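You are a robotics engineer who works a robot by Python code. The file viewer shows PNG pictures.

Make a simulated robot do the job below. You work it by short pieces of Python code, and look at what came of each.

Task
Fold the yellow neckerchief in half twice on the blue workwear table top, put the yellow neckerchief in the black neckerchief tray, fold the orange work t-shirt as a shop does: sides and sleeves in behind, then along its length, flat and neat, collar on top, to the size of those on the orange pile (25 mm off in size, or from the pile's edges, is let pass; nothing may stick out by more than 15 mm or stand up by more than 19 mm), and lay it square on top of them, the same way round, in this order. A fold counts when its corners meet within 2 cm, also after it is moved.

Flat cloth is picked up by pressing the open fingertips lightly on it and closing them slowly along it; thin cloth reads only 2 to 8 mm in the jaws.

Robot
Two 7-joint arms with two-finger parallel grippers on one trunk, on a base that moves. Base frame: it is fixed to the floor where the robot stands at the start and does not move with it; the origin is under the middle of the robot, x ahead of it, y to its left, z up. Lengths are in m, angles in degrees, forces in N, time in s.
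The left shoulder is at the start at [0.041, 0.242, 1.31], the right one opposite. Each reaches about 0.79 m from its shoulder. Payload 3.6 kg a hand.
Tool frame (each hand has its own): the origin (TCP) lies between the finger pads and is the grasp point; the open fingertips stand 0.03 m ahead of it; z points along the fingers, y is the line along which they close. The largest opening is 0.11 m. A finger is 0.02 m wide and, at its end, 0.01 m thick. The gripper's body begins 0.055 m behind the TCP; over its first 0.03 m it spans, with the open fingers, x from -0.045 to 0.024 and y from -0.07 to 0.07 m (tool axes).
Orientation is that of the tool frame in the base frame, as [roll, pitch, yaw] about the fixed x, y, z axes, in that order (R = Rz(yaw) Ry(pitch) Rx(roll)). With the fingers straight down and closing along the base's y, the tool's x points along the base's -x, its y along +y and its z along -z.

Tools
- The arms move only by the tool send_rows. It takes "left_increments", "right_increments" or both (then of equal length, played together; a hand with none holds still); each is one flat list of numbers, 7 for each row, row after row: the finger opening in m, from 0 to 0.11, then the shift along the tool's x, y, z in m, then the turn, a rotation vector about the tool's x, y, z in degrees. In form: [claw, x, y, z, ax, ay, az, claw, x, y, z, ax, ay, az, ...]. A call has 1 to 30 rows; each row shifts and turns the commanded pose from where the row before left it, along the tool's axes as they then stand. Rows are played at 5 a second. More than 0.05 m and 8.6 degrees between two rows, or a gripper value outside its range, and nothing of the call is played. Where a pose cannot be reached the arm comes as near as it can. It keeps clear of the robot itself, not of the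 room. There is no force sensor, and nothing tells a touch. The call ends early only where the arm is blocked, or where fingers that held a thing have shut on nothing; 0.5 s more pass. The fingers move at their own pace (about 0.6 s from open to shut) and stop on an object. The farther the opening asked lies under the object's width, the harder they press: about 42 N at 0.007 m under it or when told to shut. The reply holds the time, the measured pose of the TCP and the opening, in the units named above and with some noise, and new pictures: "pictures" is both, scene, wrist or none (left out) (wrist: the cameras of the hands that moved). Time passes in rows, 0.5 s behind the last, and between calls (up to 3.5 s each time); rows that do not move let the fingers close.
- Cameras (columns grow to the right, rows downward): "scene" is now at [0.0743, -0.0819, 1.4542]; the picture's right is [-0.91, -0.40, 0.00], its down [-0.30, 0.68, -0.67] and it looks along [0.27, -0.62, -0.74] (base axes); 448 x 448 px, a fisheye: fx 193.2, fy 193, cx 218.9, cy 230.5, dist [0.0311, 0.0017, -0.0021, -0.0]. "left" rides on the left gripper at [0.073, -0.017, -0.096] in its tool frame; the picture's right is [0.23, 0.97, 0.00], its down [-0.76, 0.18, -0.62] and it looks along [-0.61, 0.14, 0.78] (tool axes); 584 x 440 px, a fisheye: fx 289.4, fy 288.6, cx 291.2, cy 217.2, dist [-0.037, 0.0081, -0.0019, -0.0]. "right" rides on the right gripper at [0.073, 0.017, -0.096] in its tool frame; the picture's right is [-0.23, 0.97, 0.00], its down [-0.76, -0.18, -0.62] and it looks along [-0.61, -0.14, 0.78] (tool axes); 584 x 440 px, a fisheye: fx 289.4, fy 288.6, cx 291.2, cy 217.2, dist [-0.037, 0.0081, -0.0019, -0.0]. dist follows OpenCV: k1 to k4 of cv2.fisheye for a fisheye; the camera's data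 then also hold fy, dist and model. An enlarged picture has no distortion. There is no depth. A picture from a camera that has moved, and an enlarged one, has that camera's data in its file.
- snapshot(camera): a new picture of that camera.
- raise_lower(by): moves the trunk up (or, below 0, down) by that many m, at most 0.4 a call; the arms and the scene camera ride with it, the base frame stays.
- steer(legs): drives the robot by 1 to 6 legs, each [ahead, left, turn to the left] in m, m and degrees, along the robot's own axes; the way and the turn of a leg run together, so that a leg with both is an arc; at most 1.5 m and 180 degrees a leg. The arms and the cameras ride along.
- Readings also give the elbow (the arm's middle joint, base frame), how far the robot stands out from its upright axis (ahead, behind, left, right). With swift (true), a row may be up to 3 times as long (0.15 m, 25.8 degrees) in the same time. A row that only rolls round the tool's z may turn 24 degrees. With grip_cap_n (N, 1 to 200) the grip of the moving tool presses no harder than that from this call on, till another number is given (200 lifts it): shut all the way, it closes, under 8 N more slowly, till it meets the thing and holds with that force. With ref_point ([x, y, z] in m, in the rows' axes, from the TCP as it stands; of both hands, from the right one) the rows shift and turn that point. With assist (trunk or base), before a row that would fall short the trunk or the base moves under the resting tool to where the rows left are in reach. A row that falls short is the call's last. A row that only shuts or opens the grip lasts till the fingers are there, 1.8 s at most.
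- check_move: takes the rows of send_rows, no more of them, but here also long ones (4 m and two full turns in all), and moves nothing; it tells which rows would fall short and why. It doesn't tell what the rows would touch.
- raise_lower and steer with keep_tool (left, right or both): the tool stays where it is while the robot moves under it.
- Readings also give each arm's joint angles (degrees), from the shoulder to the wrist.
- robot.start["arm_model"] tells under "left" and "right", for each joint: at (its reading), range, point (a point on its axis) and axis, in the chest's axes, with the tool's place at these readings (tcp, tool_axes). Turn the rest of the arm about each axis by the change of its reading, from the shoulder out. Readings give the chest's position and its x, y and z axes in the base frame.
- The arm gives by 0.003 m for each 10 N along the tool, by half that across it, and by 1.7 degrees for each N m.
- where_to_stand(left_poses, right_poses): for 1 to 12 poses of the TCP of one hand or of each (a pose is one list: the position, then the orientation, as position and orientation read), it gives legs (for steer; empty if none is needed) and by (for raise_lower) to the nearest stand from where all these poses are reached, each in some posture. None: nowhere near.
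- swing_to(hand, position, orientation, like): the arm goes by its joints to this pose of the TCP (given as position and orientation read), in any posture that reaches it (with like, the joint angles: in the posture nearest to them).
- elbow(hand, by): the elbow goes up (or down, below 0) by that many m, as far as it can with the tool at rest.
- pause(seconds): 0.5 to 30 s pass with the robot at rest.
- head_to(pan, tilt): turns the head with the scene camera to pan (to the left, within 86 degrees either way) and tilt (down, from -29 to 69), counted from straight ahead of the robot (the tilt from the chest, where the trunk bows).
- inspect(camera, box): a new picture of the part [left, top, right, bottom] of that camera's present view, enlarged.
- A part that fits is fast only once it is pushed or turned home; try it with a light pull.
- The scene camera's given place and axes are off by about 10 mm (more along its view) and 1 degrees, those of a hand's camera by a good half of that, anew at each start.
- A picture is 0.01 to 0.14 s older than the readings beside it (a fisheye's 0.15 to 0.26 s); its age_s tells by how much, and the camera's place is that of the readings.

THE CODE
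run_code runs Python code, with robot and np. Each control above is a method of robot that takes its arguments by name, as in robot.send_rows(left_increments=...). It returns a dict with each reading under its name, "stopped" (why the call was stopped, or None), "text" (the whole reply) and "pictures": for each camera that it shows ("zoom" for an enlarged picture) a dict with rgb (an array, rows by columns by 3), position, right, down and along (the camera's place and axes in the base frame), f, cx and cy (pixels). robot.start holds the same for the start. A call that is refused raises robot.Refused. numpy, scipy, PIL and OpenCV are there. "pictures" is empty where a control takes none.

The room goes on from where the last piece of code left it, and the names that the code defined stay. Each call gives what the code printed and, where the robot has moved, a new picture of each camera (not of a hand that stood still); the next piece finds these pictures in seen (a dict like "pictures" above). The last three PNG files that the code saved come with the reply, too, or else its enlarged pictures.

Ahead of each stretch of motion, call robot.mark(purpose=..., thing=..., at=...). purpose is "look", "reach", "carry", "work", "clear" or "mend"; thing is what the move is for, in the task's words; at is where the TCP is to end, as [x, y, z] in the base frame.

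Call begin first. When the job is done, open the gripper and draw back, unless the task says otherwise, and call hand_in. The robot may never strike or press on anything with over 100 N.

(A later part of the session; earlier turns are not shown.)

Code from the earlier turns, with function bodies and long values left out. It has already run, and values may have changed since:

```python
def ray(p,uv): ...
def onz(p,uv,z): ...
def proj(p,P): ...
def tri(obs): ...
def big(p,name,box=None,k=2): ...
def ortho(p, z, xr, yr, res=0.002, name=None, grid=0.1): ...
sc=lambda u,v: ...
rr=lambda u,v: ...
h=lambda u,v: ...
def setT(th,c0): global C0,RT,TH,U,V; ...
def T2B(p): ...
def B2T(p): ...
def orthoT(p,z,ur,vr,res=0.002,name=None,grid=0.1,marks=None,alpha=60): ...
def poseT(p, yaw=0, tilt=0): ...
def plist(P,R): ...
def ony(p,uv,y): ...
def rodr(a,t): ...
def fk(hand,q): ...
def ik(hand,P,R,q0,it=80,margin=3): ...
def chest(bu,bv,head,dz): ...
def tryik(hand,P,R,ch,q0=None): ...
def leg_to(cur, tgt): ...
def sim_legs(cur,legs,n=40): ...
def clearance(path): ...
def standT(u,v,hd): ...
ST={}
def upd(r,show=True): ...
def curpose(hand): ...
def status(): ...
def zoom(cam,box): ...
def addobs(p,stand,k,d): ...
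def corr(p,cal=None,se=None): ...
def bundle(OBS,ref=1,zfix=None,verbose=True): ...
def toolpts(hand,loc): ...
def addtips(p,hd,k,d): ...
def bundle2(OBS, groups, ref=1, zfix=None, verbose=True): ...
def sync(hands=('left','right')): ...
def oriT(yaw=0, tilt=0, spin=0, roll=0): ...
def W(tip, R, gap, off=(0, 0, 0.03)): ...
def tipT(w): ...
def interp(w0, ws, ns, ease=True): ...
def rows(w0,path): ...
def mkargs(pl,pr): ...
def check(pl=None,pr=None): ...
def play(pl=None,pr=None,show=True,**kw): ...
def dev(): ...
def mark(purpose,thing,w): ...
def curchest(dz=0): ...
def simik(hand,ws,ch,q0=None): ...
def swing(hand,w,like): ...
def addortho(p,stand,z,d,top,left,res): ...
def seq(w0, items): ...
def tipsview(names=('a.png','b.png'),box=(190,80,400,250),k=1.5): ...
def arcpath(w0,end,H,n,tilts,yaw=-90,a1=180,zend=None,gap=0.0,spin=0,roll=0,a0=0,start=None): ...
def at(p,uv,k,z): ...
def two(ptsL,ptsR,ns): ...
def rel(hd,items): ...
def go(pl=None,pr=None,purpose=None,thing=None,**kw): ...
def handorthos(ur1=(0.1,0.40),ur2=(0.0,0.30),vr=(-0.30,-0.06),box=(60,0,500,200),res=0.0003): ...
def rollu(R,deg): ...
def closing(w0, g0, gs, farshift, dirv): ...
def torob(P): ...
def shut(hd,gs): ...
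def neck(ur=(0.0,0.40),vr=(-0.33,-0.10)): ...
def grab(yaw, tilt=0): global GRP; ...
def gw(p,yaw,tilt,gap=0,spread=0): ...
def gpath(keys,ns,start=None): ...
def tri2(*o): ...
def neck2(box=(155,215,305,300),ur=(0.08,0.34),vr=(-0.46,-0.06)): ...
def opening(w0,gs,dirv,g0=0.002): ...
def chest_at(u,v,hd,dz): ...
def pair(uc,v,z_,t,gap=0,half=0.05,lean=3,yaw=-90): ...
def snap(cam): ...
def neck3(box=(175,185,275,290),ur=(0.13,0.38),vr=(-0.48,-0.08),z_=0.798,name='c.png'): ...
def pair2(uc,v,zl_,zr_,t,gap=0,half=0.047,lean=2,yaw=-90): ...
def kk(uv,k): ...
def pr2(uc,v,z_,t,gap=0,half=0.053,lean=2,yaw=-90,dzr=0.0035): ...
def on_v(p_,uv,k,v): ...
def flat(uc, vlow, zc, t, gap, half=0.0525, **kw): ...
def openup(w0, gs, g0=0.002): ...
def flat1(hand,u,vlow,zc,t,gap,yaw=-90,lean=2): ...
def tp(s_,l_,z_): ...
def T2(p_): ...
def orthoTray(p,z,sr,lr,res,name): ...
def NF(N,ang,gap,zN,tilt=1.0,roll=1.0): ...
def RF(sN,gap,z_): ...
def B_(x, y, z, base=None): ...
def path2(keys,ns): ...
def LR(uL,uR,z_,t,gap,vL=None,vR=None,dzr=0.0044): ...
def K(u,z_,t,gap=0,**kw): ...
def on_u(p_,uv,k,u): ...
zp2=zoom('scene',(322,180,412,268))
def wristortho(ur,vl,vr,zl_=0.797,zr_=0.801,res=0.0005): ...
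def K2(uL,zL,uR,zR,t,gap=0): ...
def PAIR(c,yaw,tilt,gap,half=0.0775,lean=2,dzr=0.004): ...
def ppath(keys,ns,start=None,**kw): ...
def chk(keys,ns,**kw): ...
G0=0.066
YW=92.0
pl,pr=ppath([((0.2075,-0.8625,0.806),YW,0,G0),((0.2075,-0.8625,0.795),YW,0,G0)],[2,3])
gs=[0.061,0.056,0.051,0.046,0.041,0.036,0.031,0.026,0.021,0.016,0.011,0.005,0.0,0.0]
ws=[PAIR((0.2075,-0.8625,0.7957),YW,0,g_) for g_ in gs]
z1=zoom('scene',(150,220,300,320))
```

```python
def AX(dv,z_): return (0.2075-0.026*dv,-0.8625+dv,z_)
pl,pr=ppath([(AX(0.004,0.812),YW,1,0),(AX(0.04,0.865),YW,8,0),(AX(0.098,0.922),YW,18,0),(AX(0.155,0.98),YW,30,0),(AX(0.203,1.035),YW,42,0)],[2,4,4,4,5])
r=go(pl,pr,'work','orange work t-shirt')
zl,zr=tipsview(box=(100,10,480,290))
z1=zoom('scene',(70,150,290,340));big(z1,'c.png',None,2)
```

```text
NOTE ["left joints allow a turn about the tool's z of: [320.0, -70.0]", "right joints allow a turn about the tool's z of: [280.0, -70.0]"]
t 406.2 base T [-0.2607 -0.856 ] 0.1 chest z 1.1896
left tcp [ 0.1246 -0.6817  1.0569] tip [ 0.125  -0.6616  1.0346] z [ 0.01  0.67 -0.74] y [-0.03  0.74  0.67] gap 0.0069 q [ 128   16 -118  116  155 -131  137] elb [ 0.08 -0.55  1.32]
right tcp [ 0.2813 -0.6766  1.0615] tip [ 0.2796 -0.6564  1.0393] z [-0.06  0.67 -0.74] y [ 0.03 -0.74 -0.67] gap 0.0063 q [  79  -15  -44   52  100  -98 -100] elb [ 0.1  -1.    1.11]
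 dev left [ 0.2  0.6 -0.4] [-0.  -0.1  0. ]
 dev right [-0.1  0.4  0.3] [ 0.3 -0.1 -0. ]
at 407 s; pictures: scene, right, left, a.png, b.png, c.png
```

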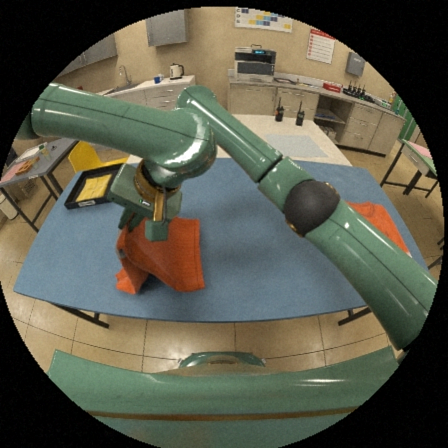

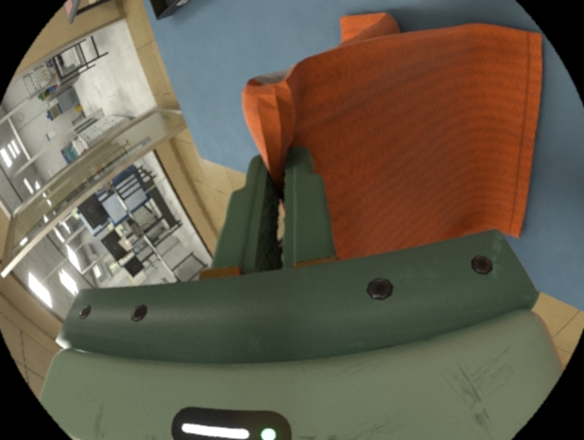

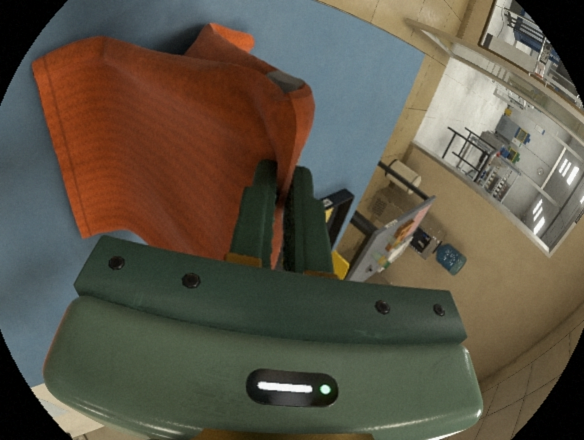

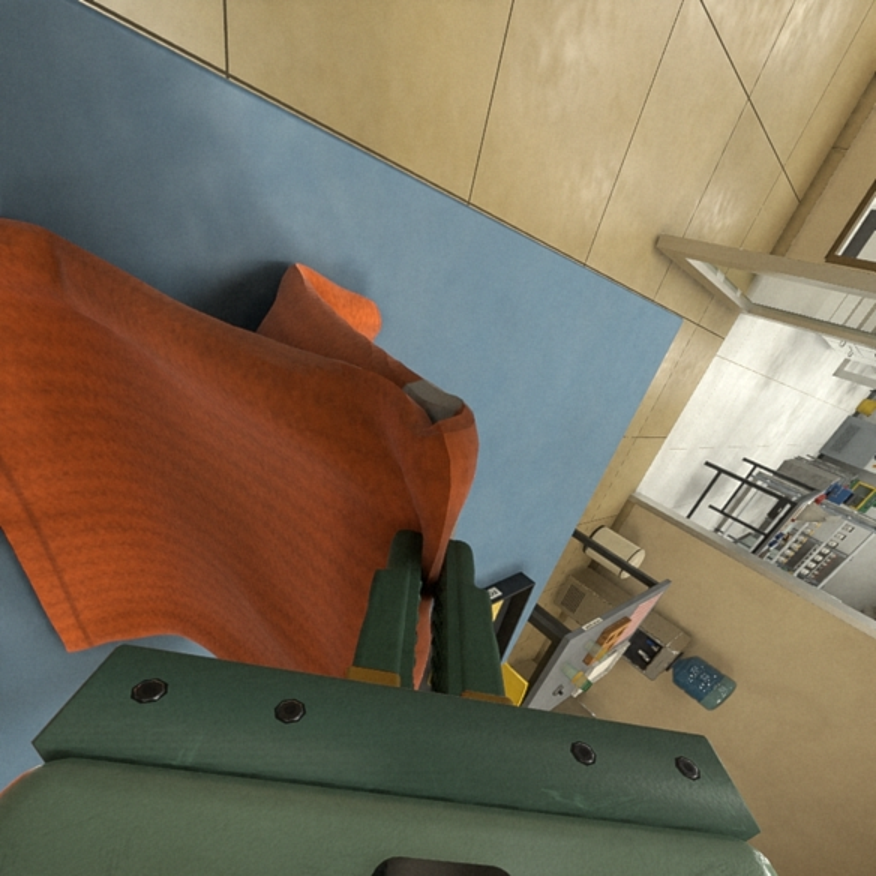

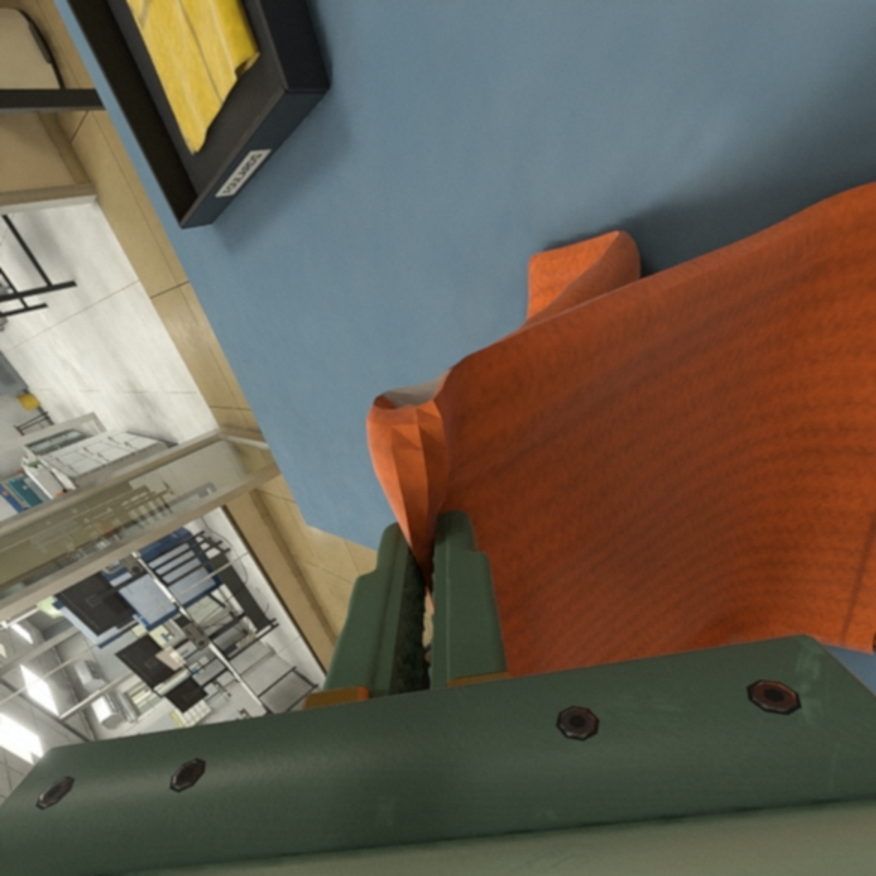

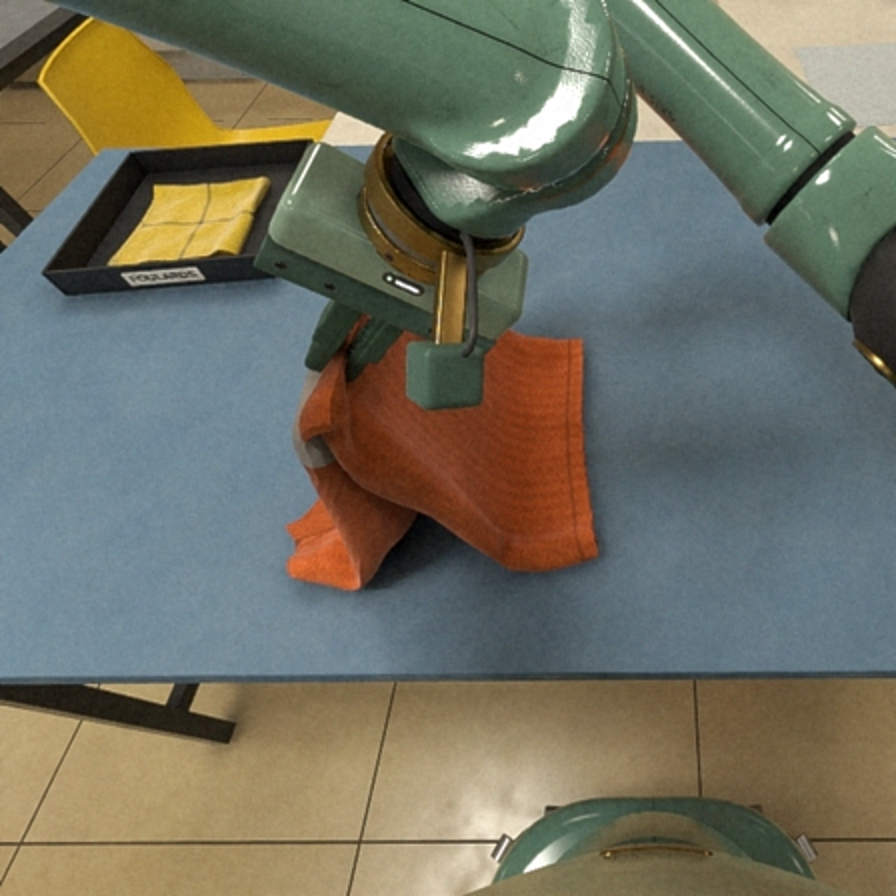

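```python
robot.mark(purpose='work',thing='orange work t-shirt',at=[float(x) for x in T2B((0.125,-0.682,1.237))])
r=robot.raise_lower(by=0.18);upd(r);sync()
zl,zr=tipsview(box=(100,10,480,290))
z1=zoom('scene',(70,150,290,360));big(z1,'c.png',None,2)
```

```text
t 409.5 base T [-0.2607 -0.856 ] 0.1 chest z 1.3699
left tcp [ 0.1259 -0.6826  1.236 ] tip [ 0.1261 -0.6625  1.2138] z [ 0.01  0.67 -0.74] y [-0.03  0.74  0.67] gap 0.0069 q [ 138   -2 -143  107  151  -96  101] elb [ 0.   -0.64  1.58]
right tcp [ 0.282  -0.6756  1.2408] tip [ 0.2803 -0.6556  1.2185] z [-0.06  0.67 -0.74] y [ 0.03 -0.74 -0.67] gap 0.0063 q [  83  -23  -35   24   95  -95 -118] elb [ 0.05 -0.96  1.35]
at 410 s; pictures: scene, right, left, a.png, b.png, c.png
```

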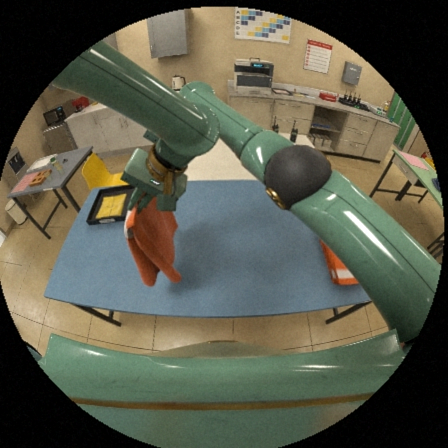

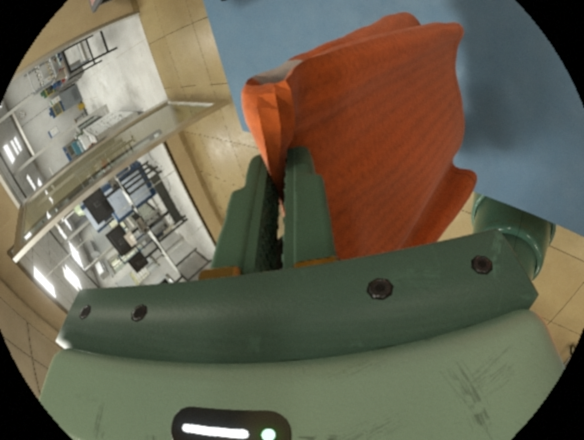

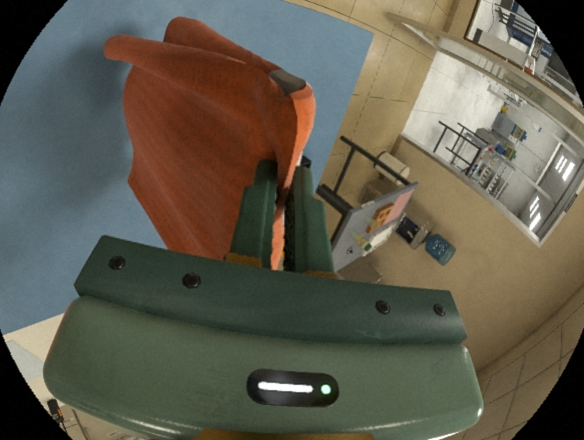

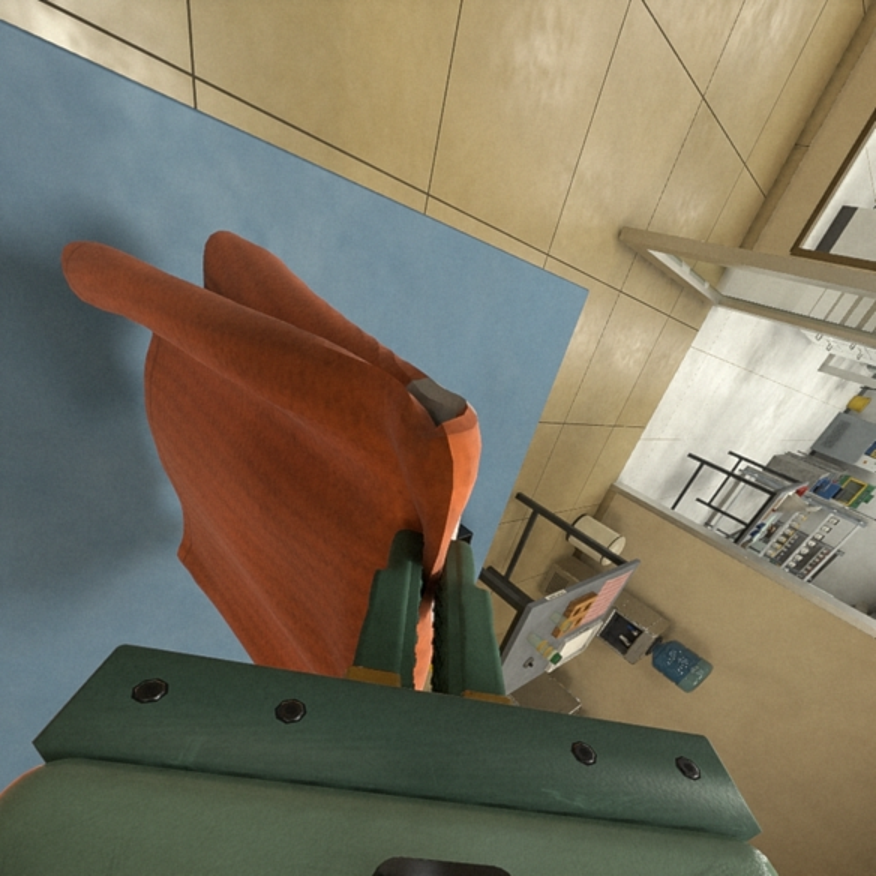

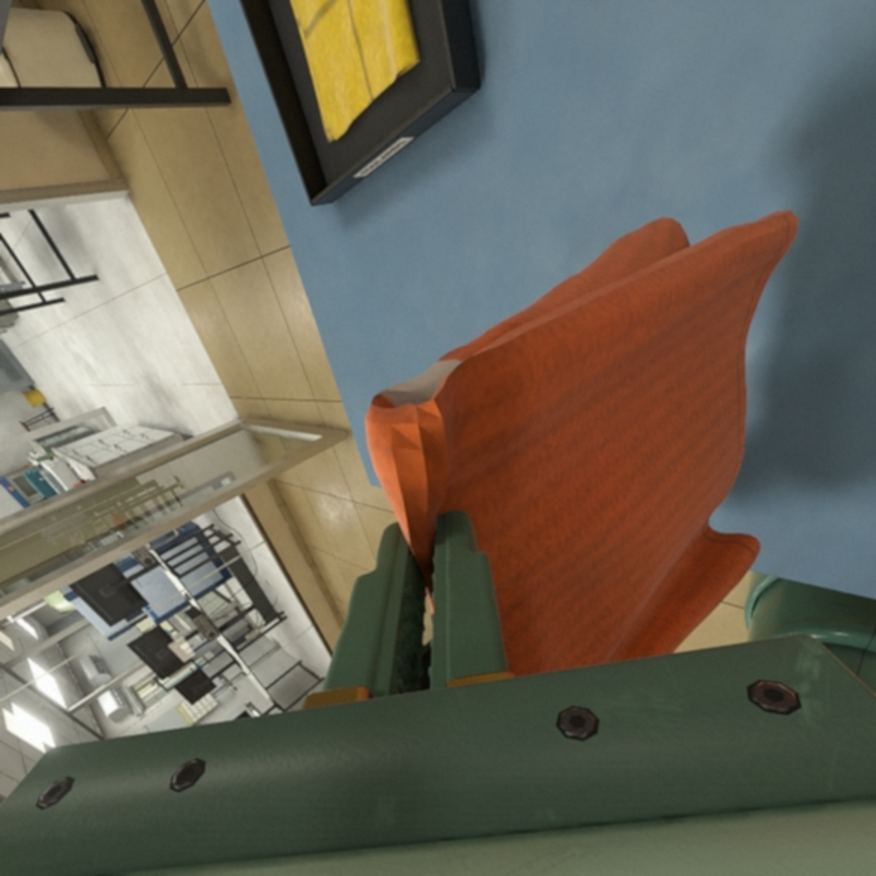

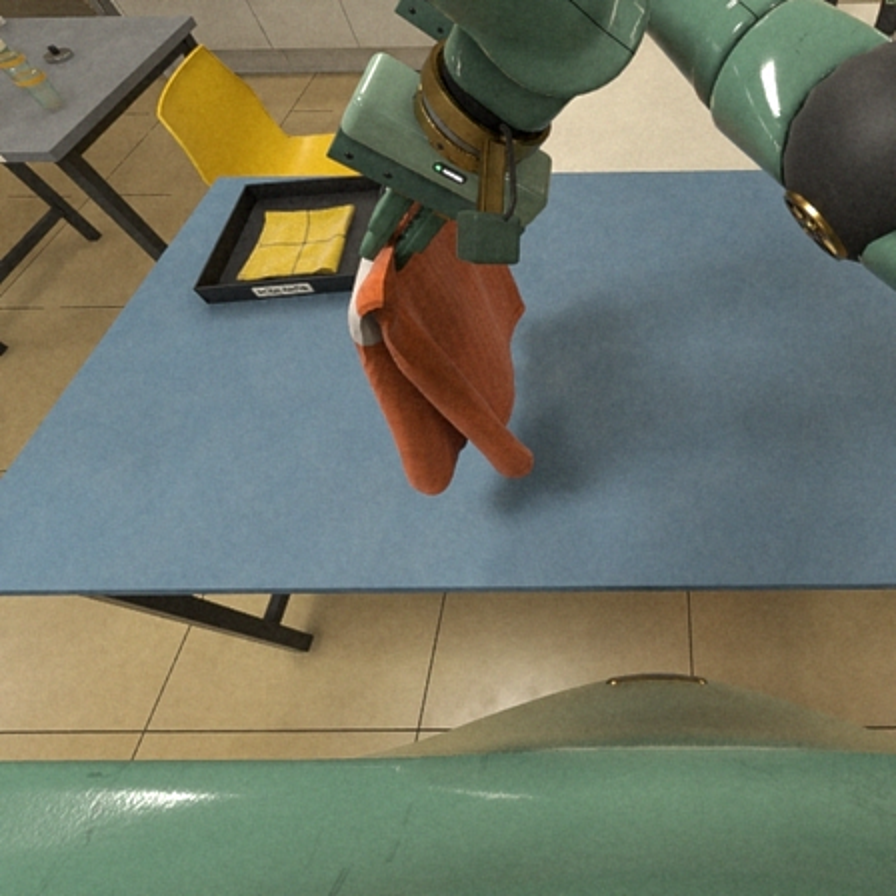

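```python
keys=[((0.235,-0.70,1.215),72,44,0),((0.33,-0.79,1.215),35,50,0),((0.44,-0.856,1.215),0,55,0)]
pl,pr=ppath(keys,[8,10,11])
r=go(pl,pr,'carry','orange work t-shirt')
if r:
    zl,zr=tipsview(box=(100,0,480,290))
    z1=zoom('scene',(140,110,310,290));big(z1,'c.png',None,2)
```

```text
NOTE ["left joints allow a turn about the tool's z of: [190.0, -230.0]", "right joints allow a turn about the tool's z of: [230.0, -170.0]"]
t 416.3 base T [-0.2607 -0.856 ] 0.1 chest z 1.3703
left tcp [ 0.4141 -0.7786  1.2329] tip [ 0.4386 -0.7799  1.2157] z [ 0.82 -0.04 -0.57] y [ 0.58 -0.    0.82] gap 0.0067 q [ 104   14 -115   74   64  -57    9] elb [ 0.07 -0.56  1.42]
right tcp [ 0.4155 -0.9352  1.2355] tip [ 0.44   -0.9342  1.2183] z [ 0.82  0.03 -0.57] y [-0.57  0.   -0.82] gap 0.0062 q [ 60   4 -38  74  33 -87 -28] elb [ 0.05 -1.1   1.23]
 dev left [-1.4 -1.4  0.7] [-0.   0.1 -0.5]
 dev right [ 0.  -0.7 -0.7] [ 0.1  0.  -0. ]
at 418 s; pictures: scene, right, left, a.png, b.png, c.png
```

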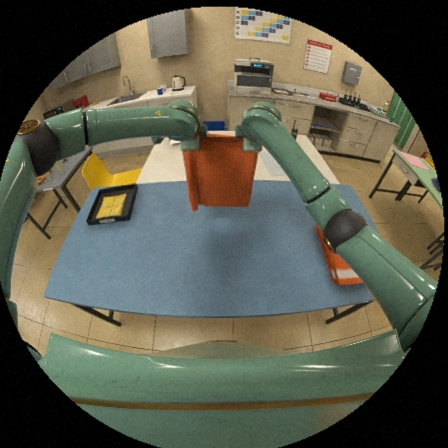

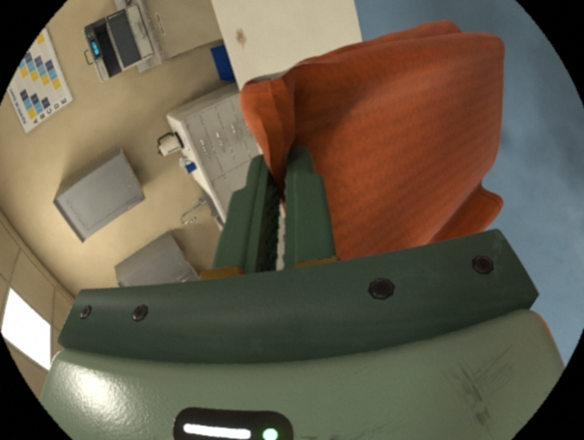

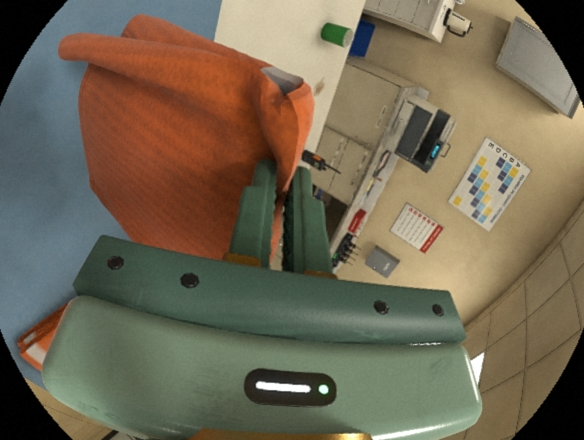

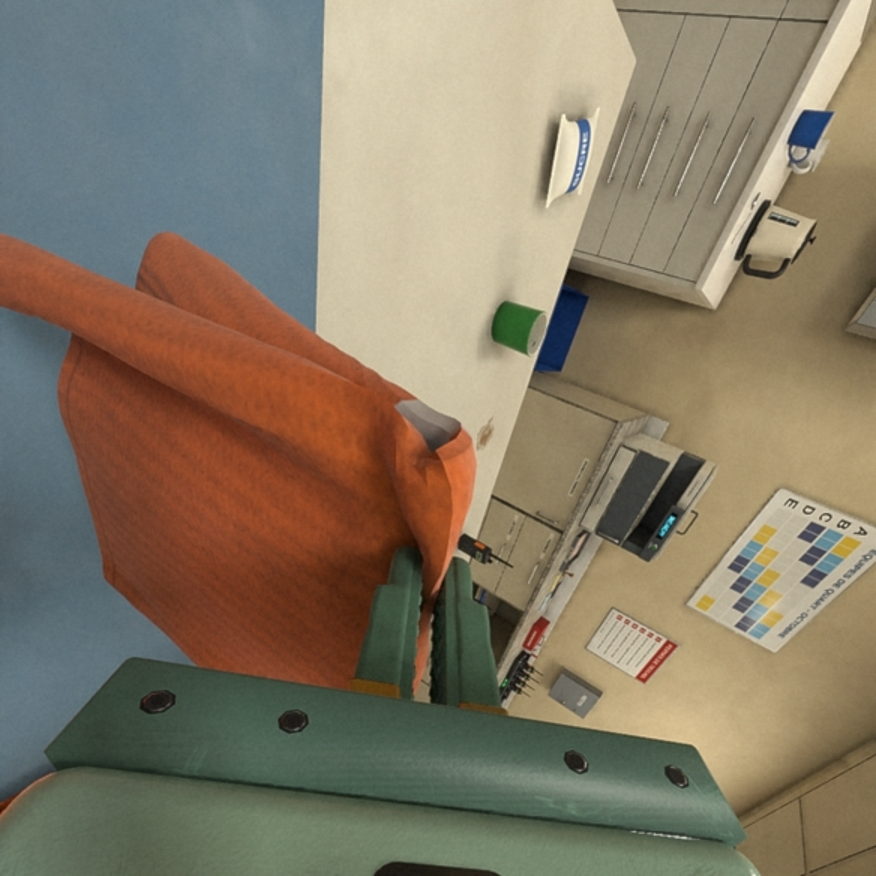

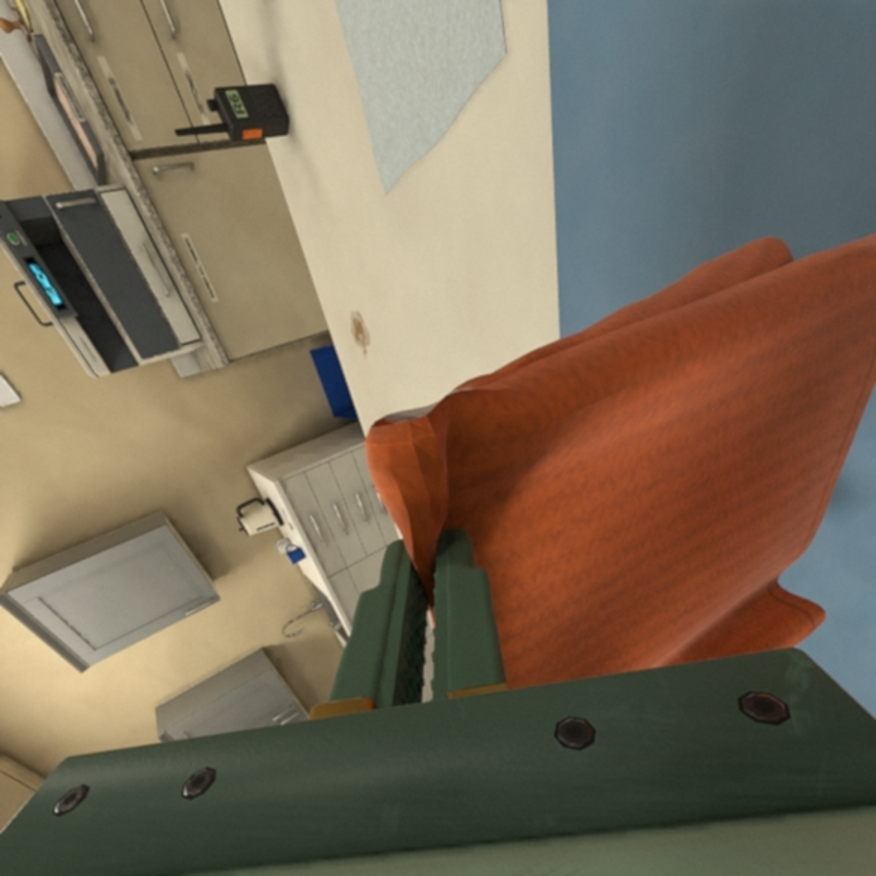

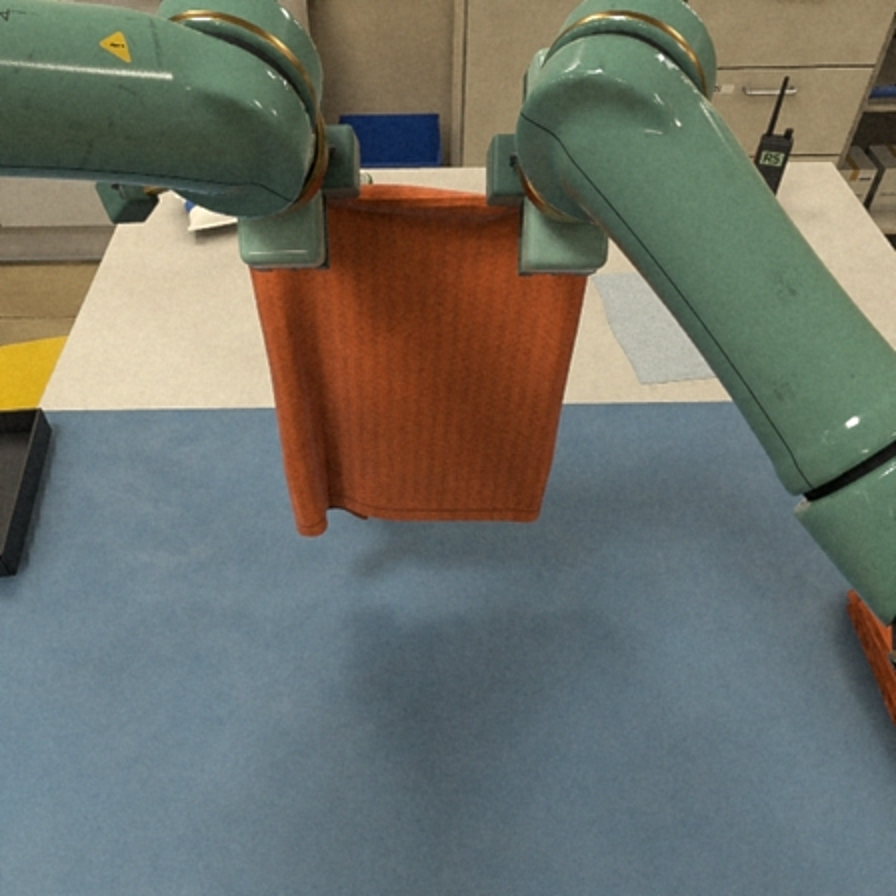

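```python
zl=zoom('left',(40,0,220,220));big(zl,'a.png',None,1.5)
zr=zoom('right',(380,0,540,250));big(zr,'b.png',None,1.5)
z1=zoom('scene',(178,165,262,225));big(z1,'c.png',None,2)
```

```text
at 420 s; pictures: a.png, b.png, c.png
```

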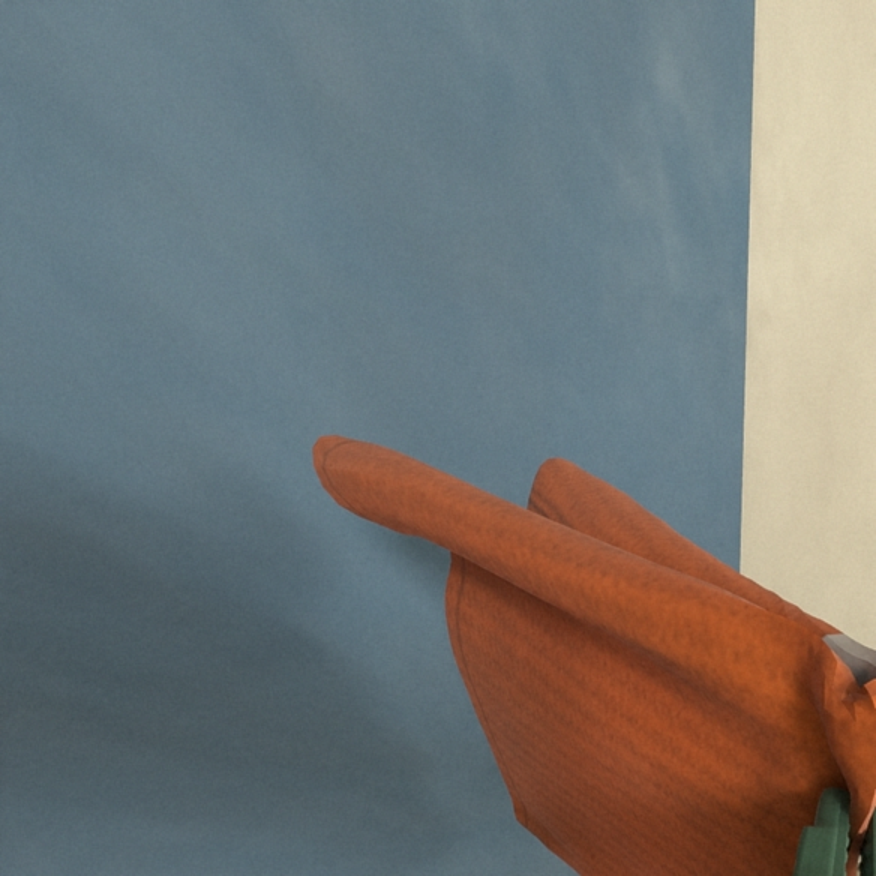

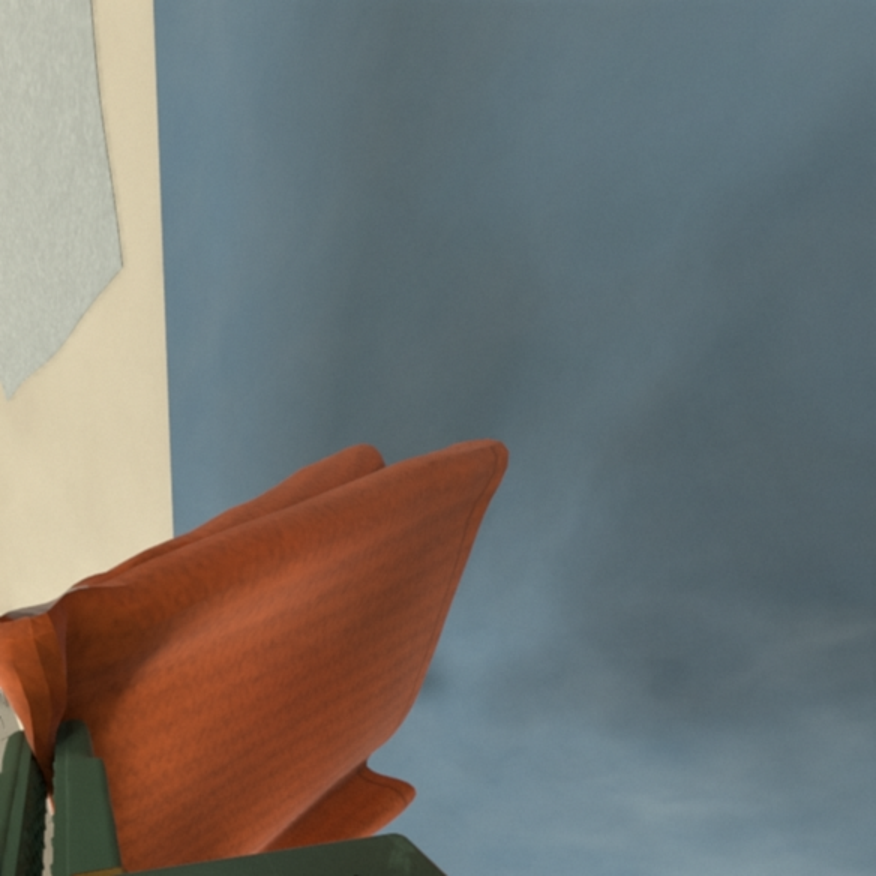

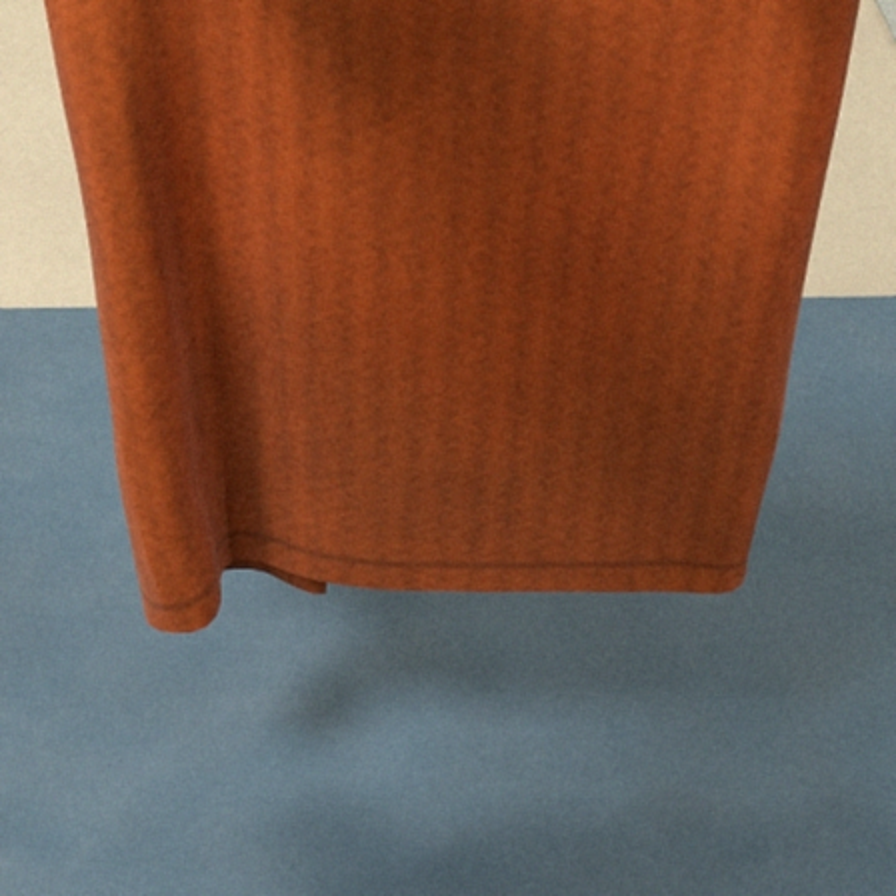

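```python
print('hem left',tri2((zl,(314,458),1.5),(z1,(180,632),2),(zr,(415,793),1.5)))
print('hem right',tri2((zr,(506,450),1.5),(z1,(738,590),2),(zl,(517,820),1.5)))
print('inner bend',at(zl,(446,600),1.5,0.915).round(3),at(z1,(240,568),2,0.915).round(3),at(zr,(367,765),1.5,0.92).round(3))
for z_ in (0.90,0.92): print('shoulder L',at(zl,(550,460),1.5,z_).round(3),'shoulder R',at(zr,(370,446),1.5,z_).round(3))
print('hem line',[at(z1,uv,2,0.915).round(3) for uv in [(330,586),(450,590),(600,590)]])
```

```text
hem left (array([ 0.396 , -0.74  ,  0.9083]), array([0.0042, 0.0025, 0.0024]))
hem right (array([ 0.4218, -0.9678,  0.9026]), array([0.005 , 0.0049, 0.0069]))
inner bend [ 0.42  -0.793  0.915] [ 0.427 -0.765  0.915] [ 0.435 -0.761  0.92 ]
shoulder L [ 0.501 -0.717  0.9  ] shoulder R [ 0.498 -0.981  0.9  ]
shoulder L [ 0.492 -0.716  0.92 ] shoulder R [ 0.489 -0.982  0.92 ]
hem line [array([ 0.416, -0.803,  0.915]), array([ 0.414, -0.852,  0.915]), array([ 0.413, -0.914,  0.915])]
at 420 s; pictures: none, as the robot has not moved
```

```python
l1=leg_to(ST['robot x, y, heading'],standT(-0.295,-1.466,0.8));print(l1)
robot.mark(purpose='carry',thing='orange work t-shirt',at=[float(x) for x in T2B((0.38,-1.38,1.233))])
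r=robot.steer(legs=[[float(x) for x in l1]]);upd(r);sync()
z1=zoom('scene',(165,175,275,300));big(z1,'c.png',None,2)
orthoT([corr(z1)],0.832,(0.0,0.5),(-1.7,-1.22),0.0007,'b.png',grid=0.05,alpha=40);
```

```text
[-0.03907973568791797, -0.6096731475659328, 0.7000000000000028]
t 424.0 base T [-0.2948 -1.4673] 0.8 chest z 1.3701
left tcp [ 0.379  -1.3829  1.2338] tip [ 0.4035 -1.3839  1.2166] z [ 0.82 -0.03 -0.57] y [0.57 0.   0.82] gap 0.0067 q [ 104   15 -115   74   64  -57    9] elb [ 0.04 -1.17  1.42]
right tcp [ 0.3815 -1.5392  1.2357] tip [ 0.4061 -1.5379  1.2185] z [ 0.82  0.04 -0.57] y [-0.57 -0.01 -0.82] gap 0.0062 q [ 60   4 -38  74  33 -88 -28] elb [ 0.02 -1.71  1.23]
at 424 s; pictures: scene, right, left, c.png, b.png
```

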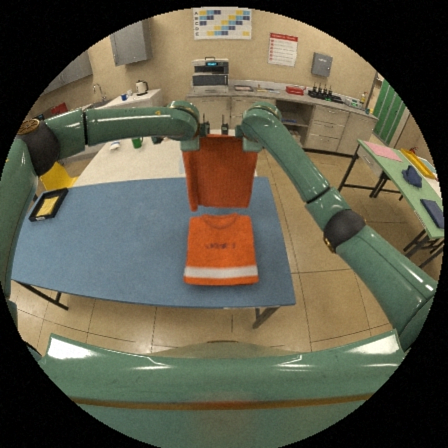

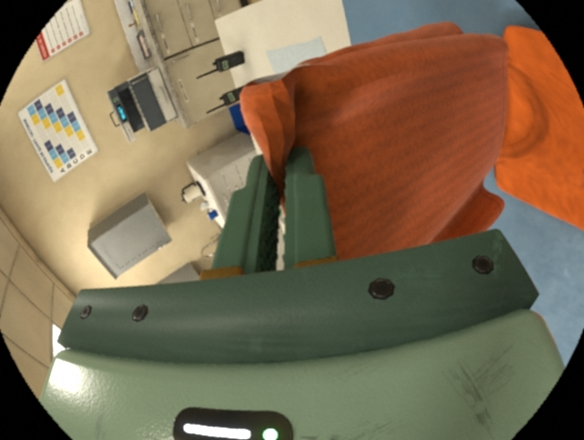

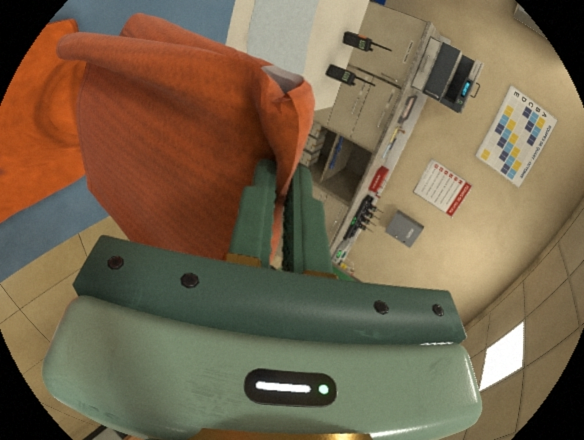

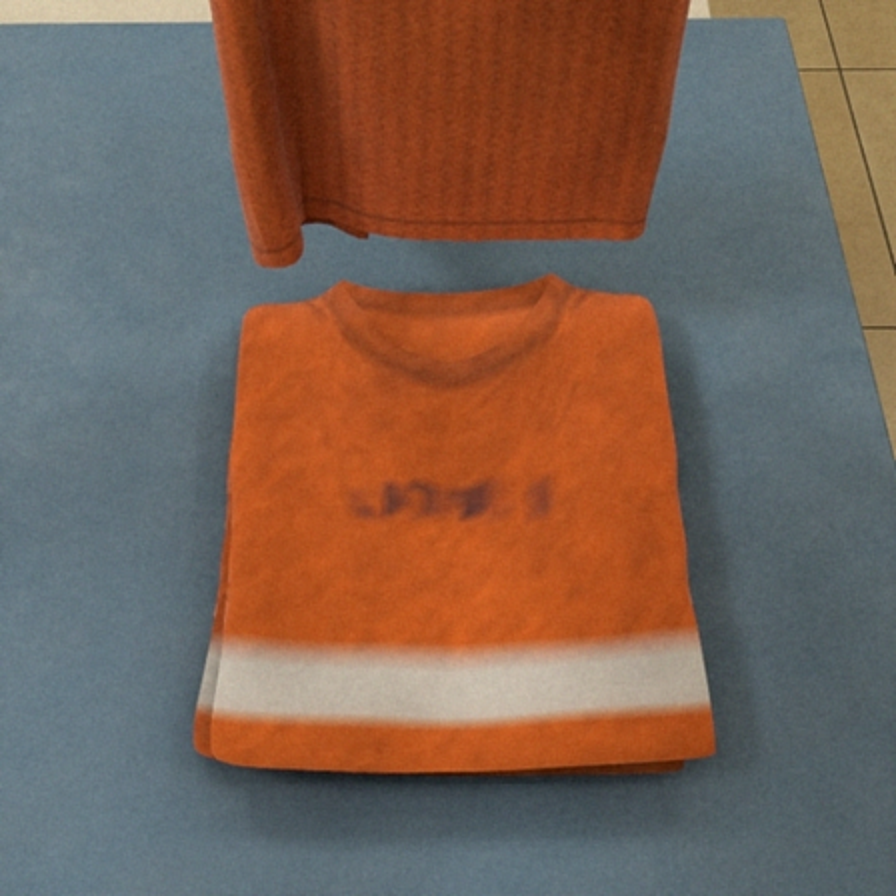

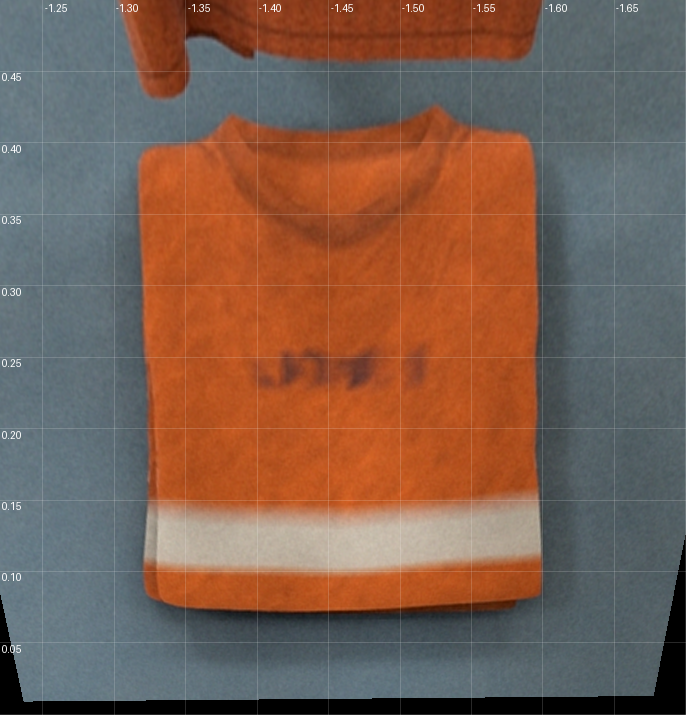

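```python
zpile=z1
for nm,a_,b_ in [('2 of print',(540,497),(457,437)),('front neck',(450,386),(272,338)),('stripe mid near',(450,722),(520,627))]:
    print(nm,tri2((zpile,a_,2),(zp2,b_,2)))
VC=-1.4625
keys=[((0.445,VC,1.18),0.6,55,0),((0.442,VC,1.142),0.6,54,0),((0.375,VC,1.11),0.6,52,0),((0.295,VC,1.06),0.6,48,0)]
pl,pr=ppath(keys,[5,3,5,6])
r=go(pl,pr,'carry','orange work t-shirt')
if r:
    zl=zoom('left',(10,0,330,290));big(zl,'a.png',None,1.5);zr=zoom('right',(250,0,570,290));big(zr,'b.png',None,1.5)
    z1=zoom('scene',(160,160,285,300));big(z1,'c.png',None,2)
```

```text
2 of print (array([ 0.2438, -1.5115,  0.831 ]), array([0.0006, 0.0006]))
front neck (array([ 0.3455, -1.4555,  0.8166]), array([0.0044, 0.0044]))
stripe mid near (array([ 0.102 , -1.4581,  0.83  ]), array([0.0008, 0.0008]))
NOTE ["left joints allow a turn about the tool's z of: [220.0, -220.0]", "right joints allow a turn about the tool's z of: [80.0, -220.0]"]
t 432.4 base T [-0.2948 -1.4673] 0.8 chest z 1.37
left tcp [ 0.2718 -1.3833  1.0802] tip [ 0.294  -1.3842  1.0601] z [ 0.74 -0.03 -0.67] y [0.67 0.01 0.74] gap 0.0066 q [  90   19 -118   93   50  -69   33] elb [ 0.03 -1.14  1.35]
right tcp [ 0.273  -1.541   1.0841] tip [ 0.2953 -1.5398  1.0641] z [ 0.74  0.04 -0.67] y [-0.67 -0.01 -0.75] gap 0.0062 q [ 36  10 -42  94  26 -90 -20] elb [-0.07 -1.74  1.13]
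 dev left [-0.2  0.8  0.1] [-0.2  0.1 -0.1]
 dev right [-0.5  0.2  0.1] [-0.  -0.2 -0.1]
at 434 s; pictures: scene, right, left, a.png, b.png, c.png
```

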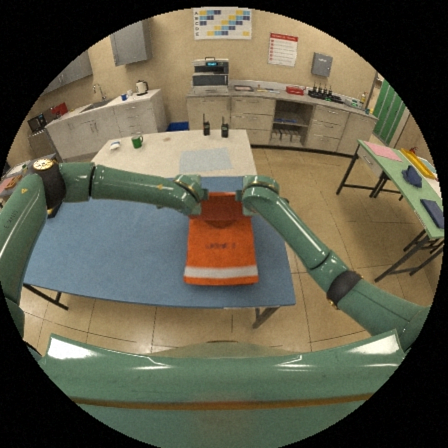

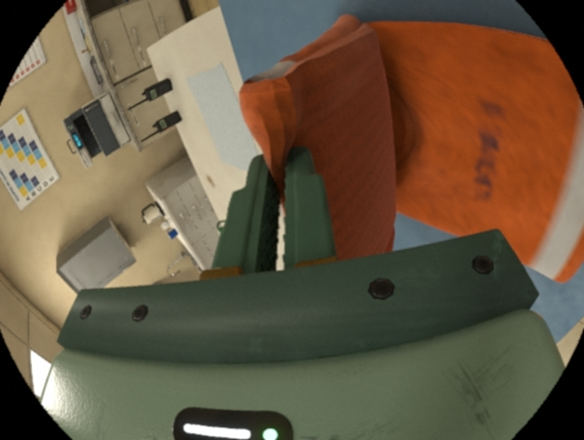

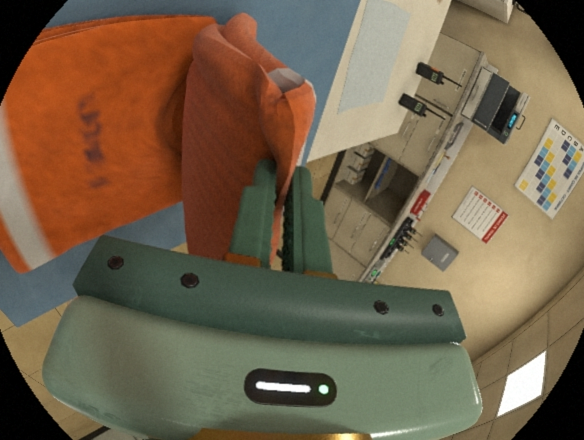

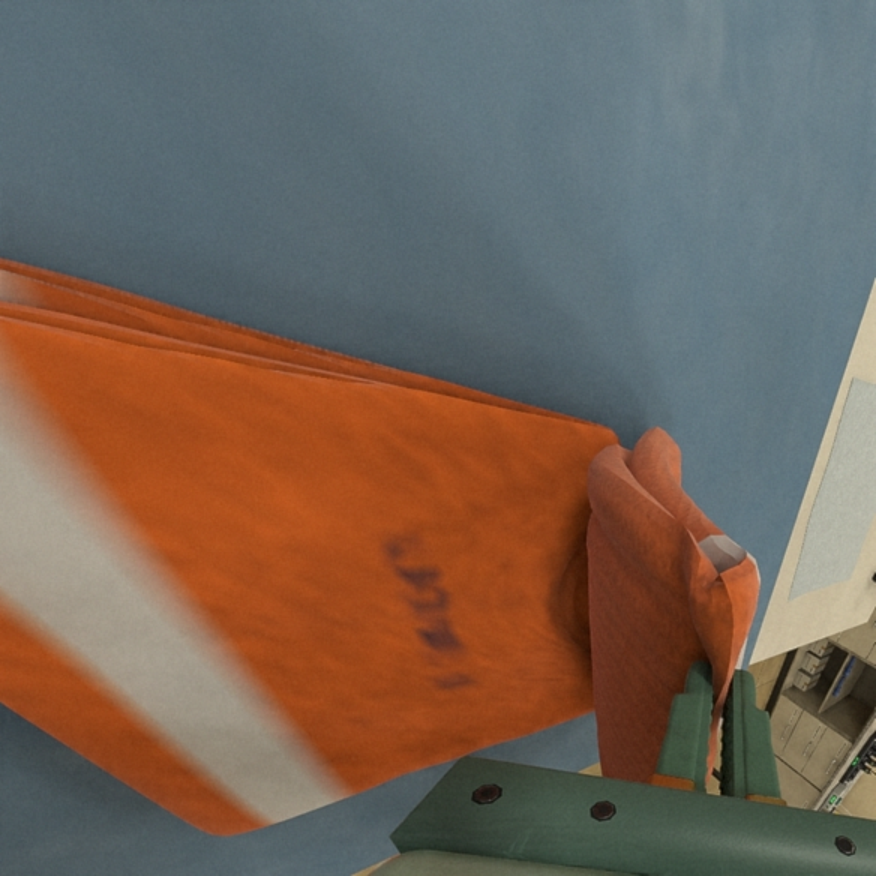

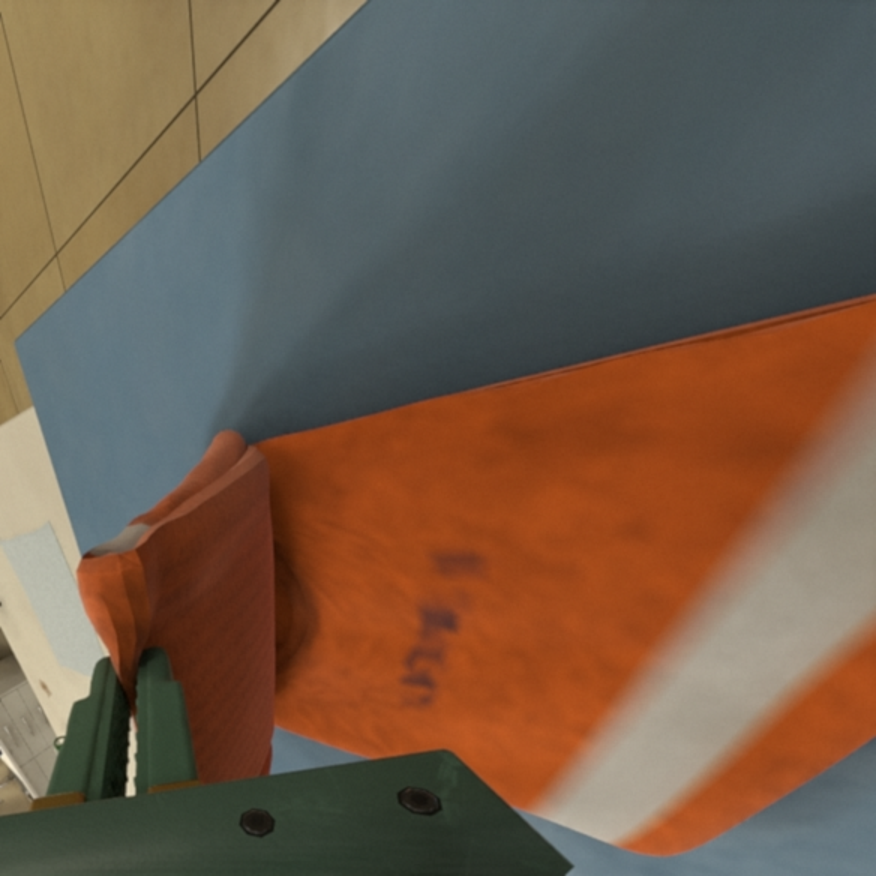

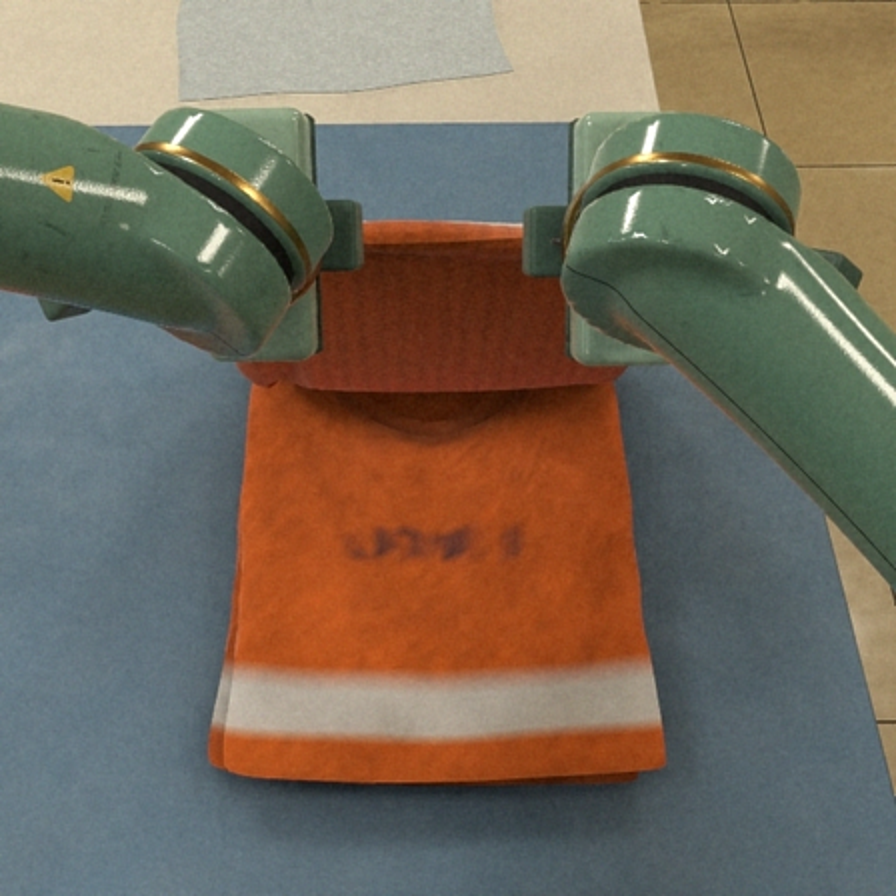

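```python
zl=zoom('left',(165,0,285,120));big(zl,'a.png',None,1.5);zr=zoom('right',(300,0,420,120));big(zr,'b.png',None,1.5)
z1=zoom('scene',(180,200,220,235));big(z1,'c.png',None,2)
```

```text
at 434 s; pictures: a.png, b.png, c.png
```

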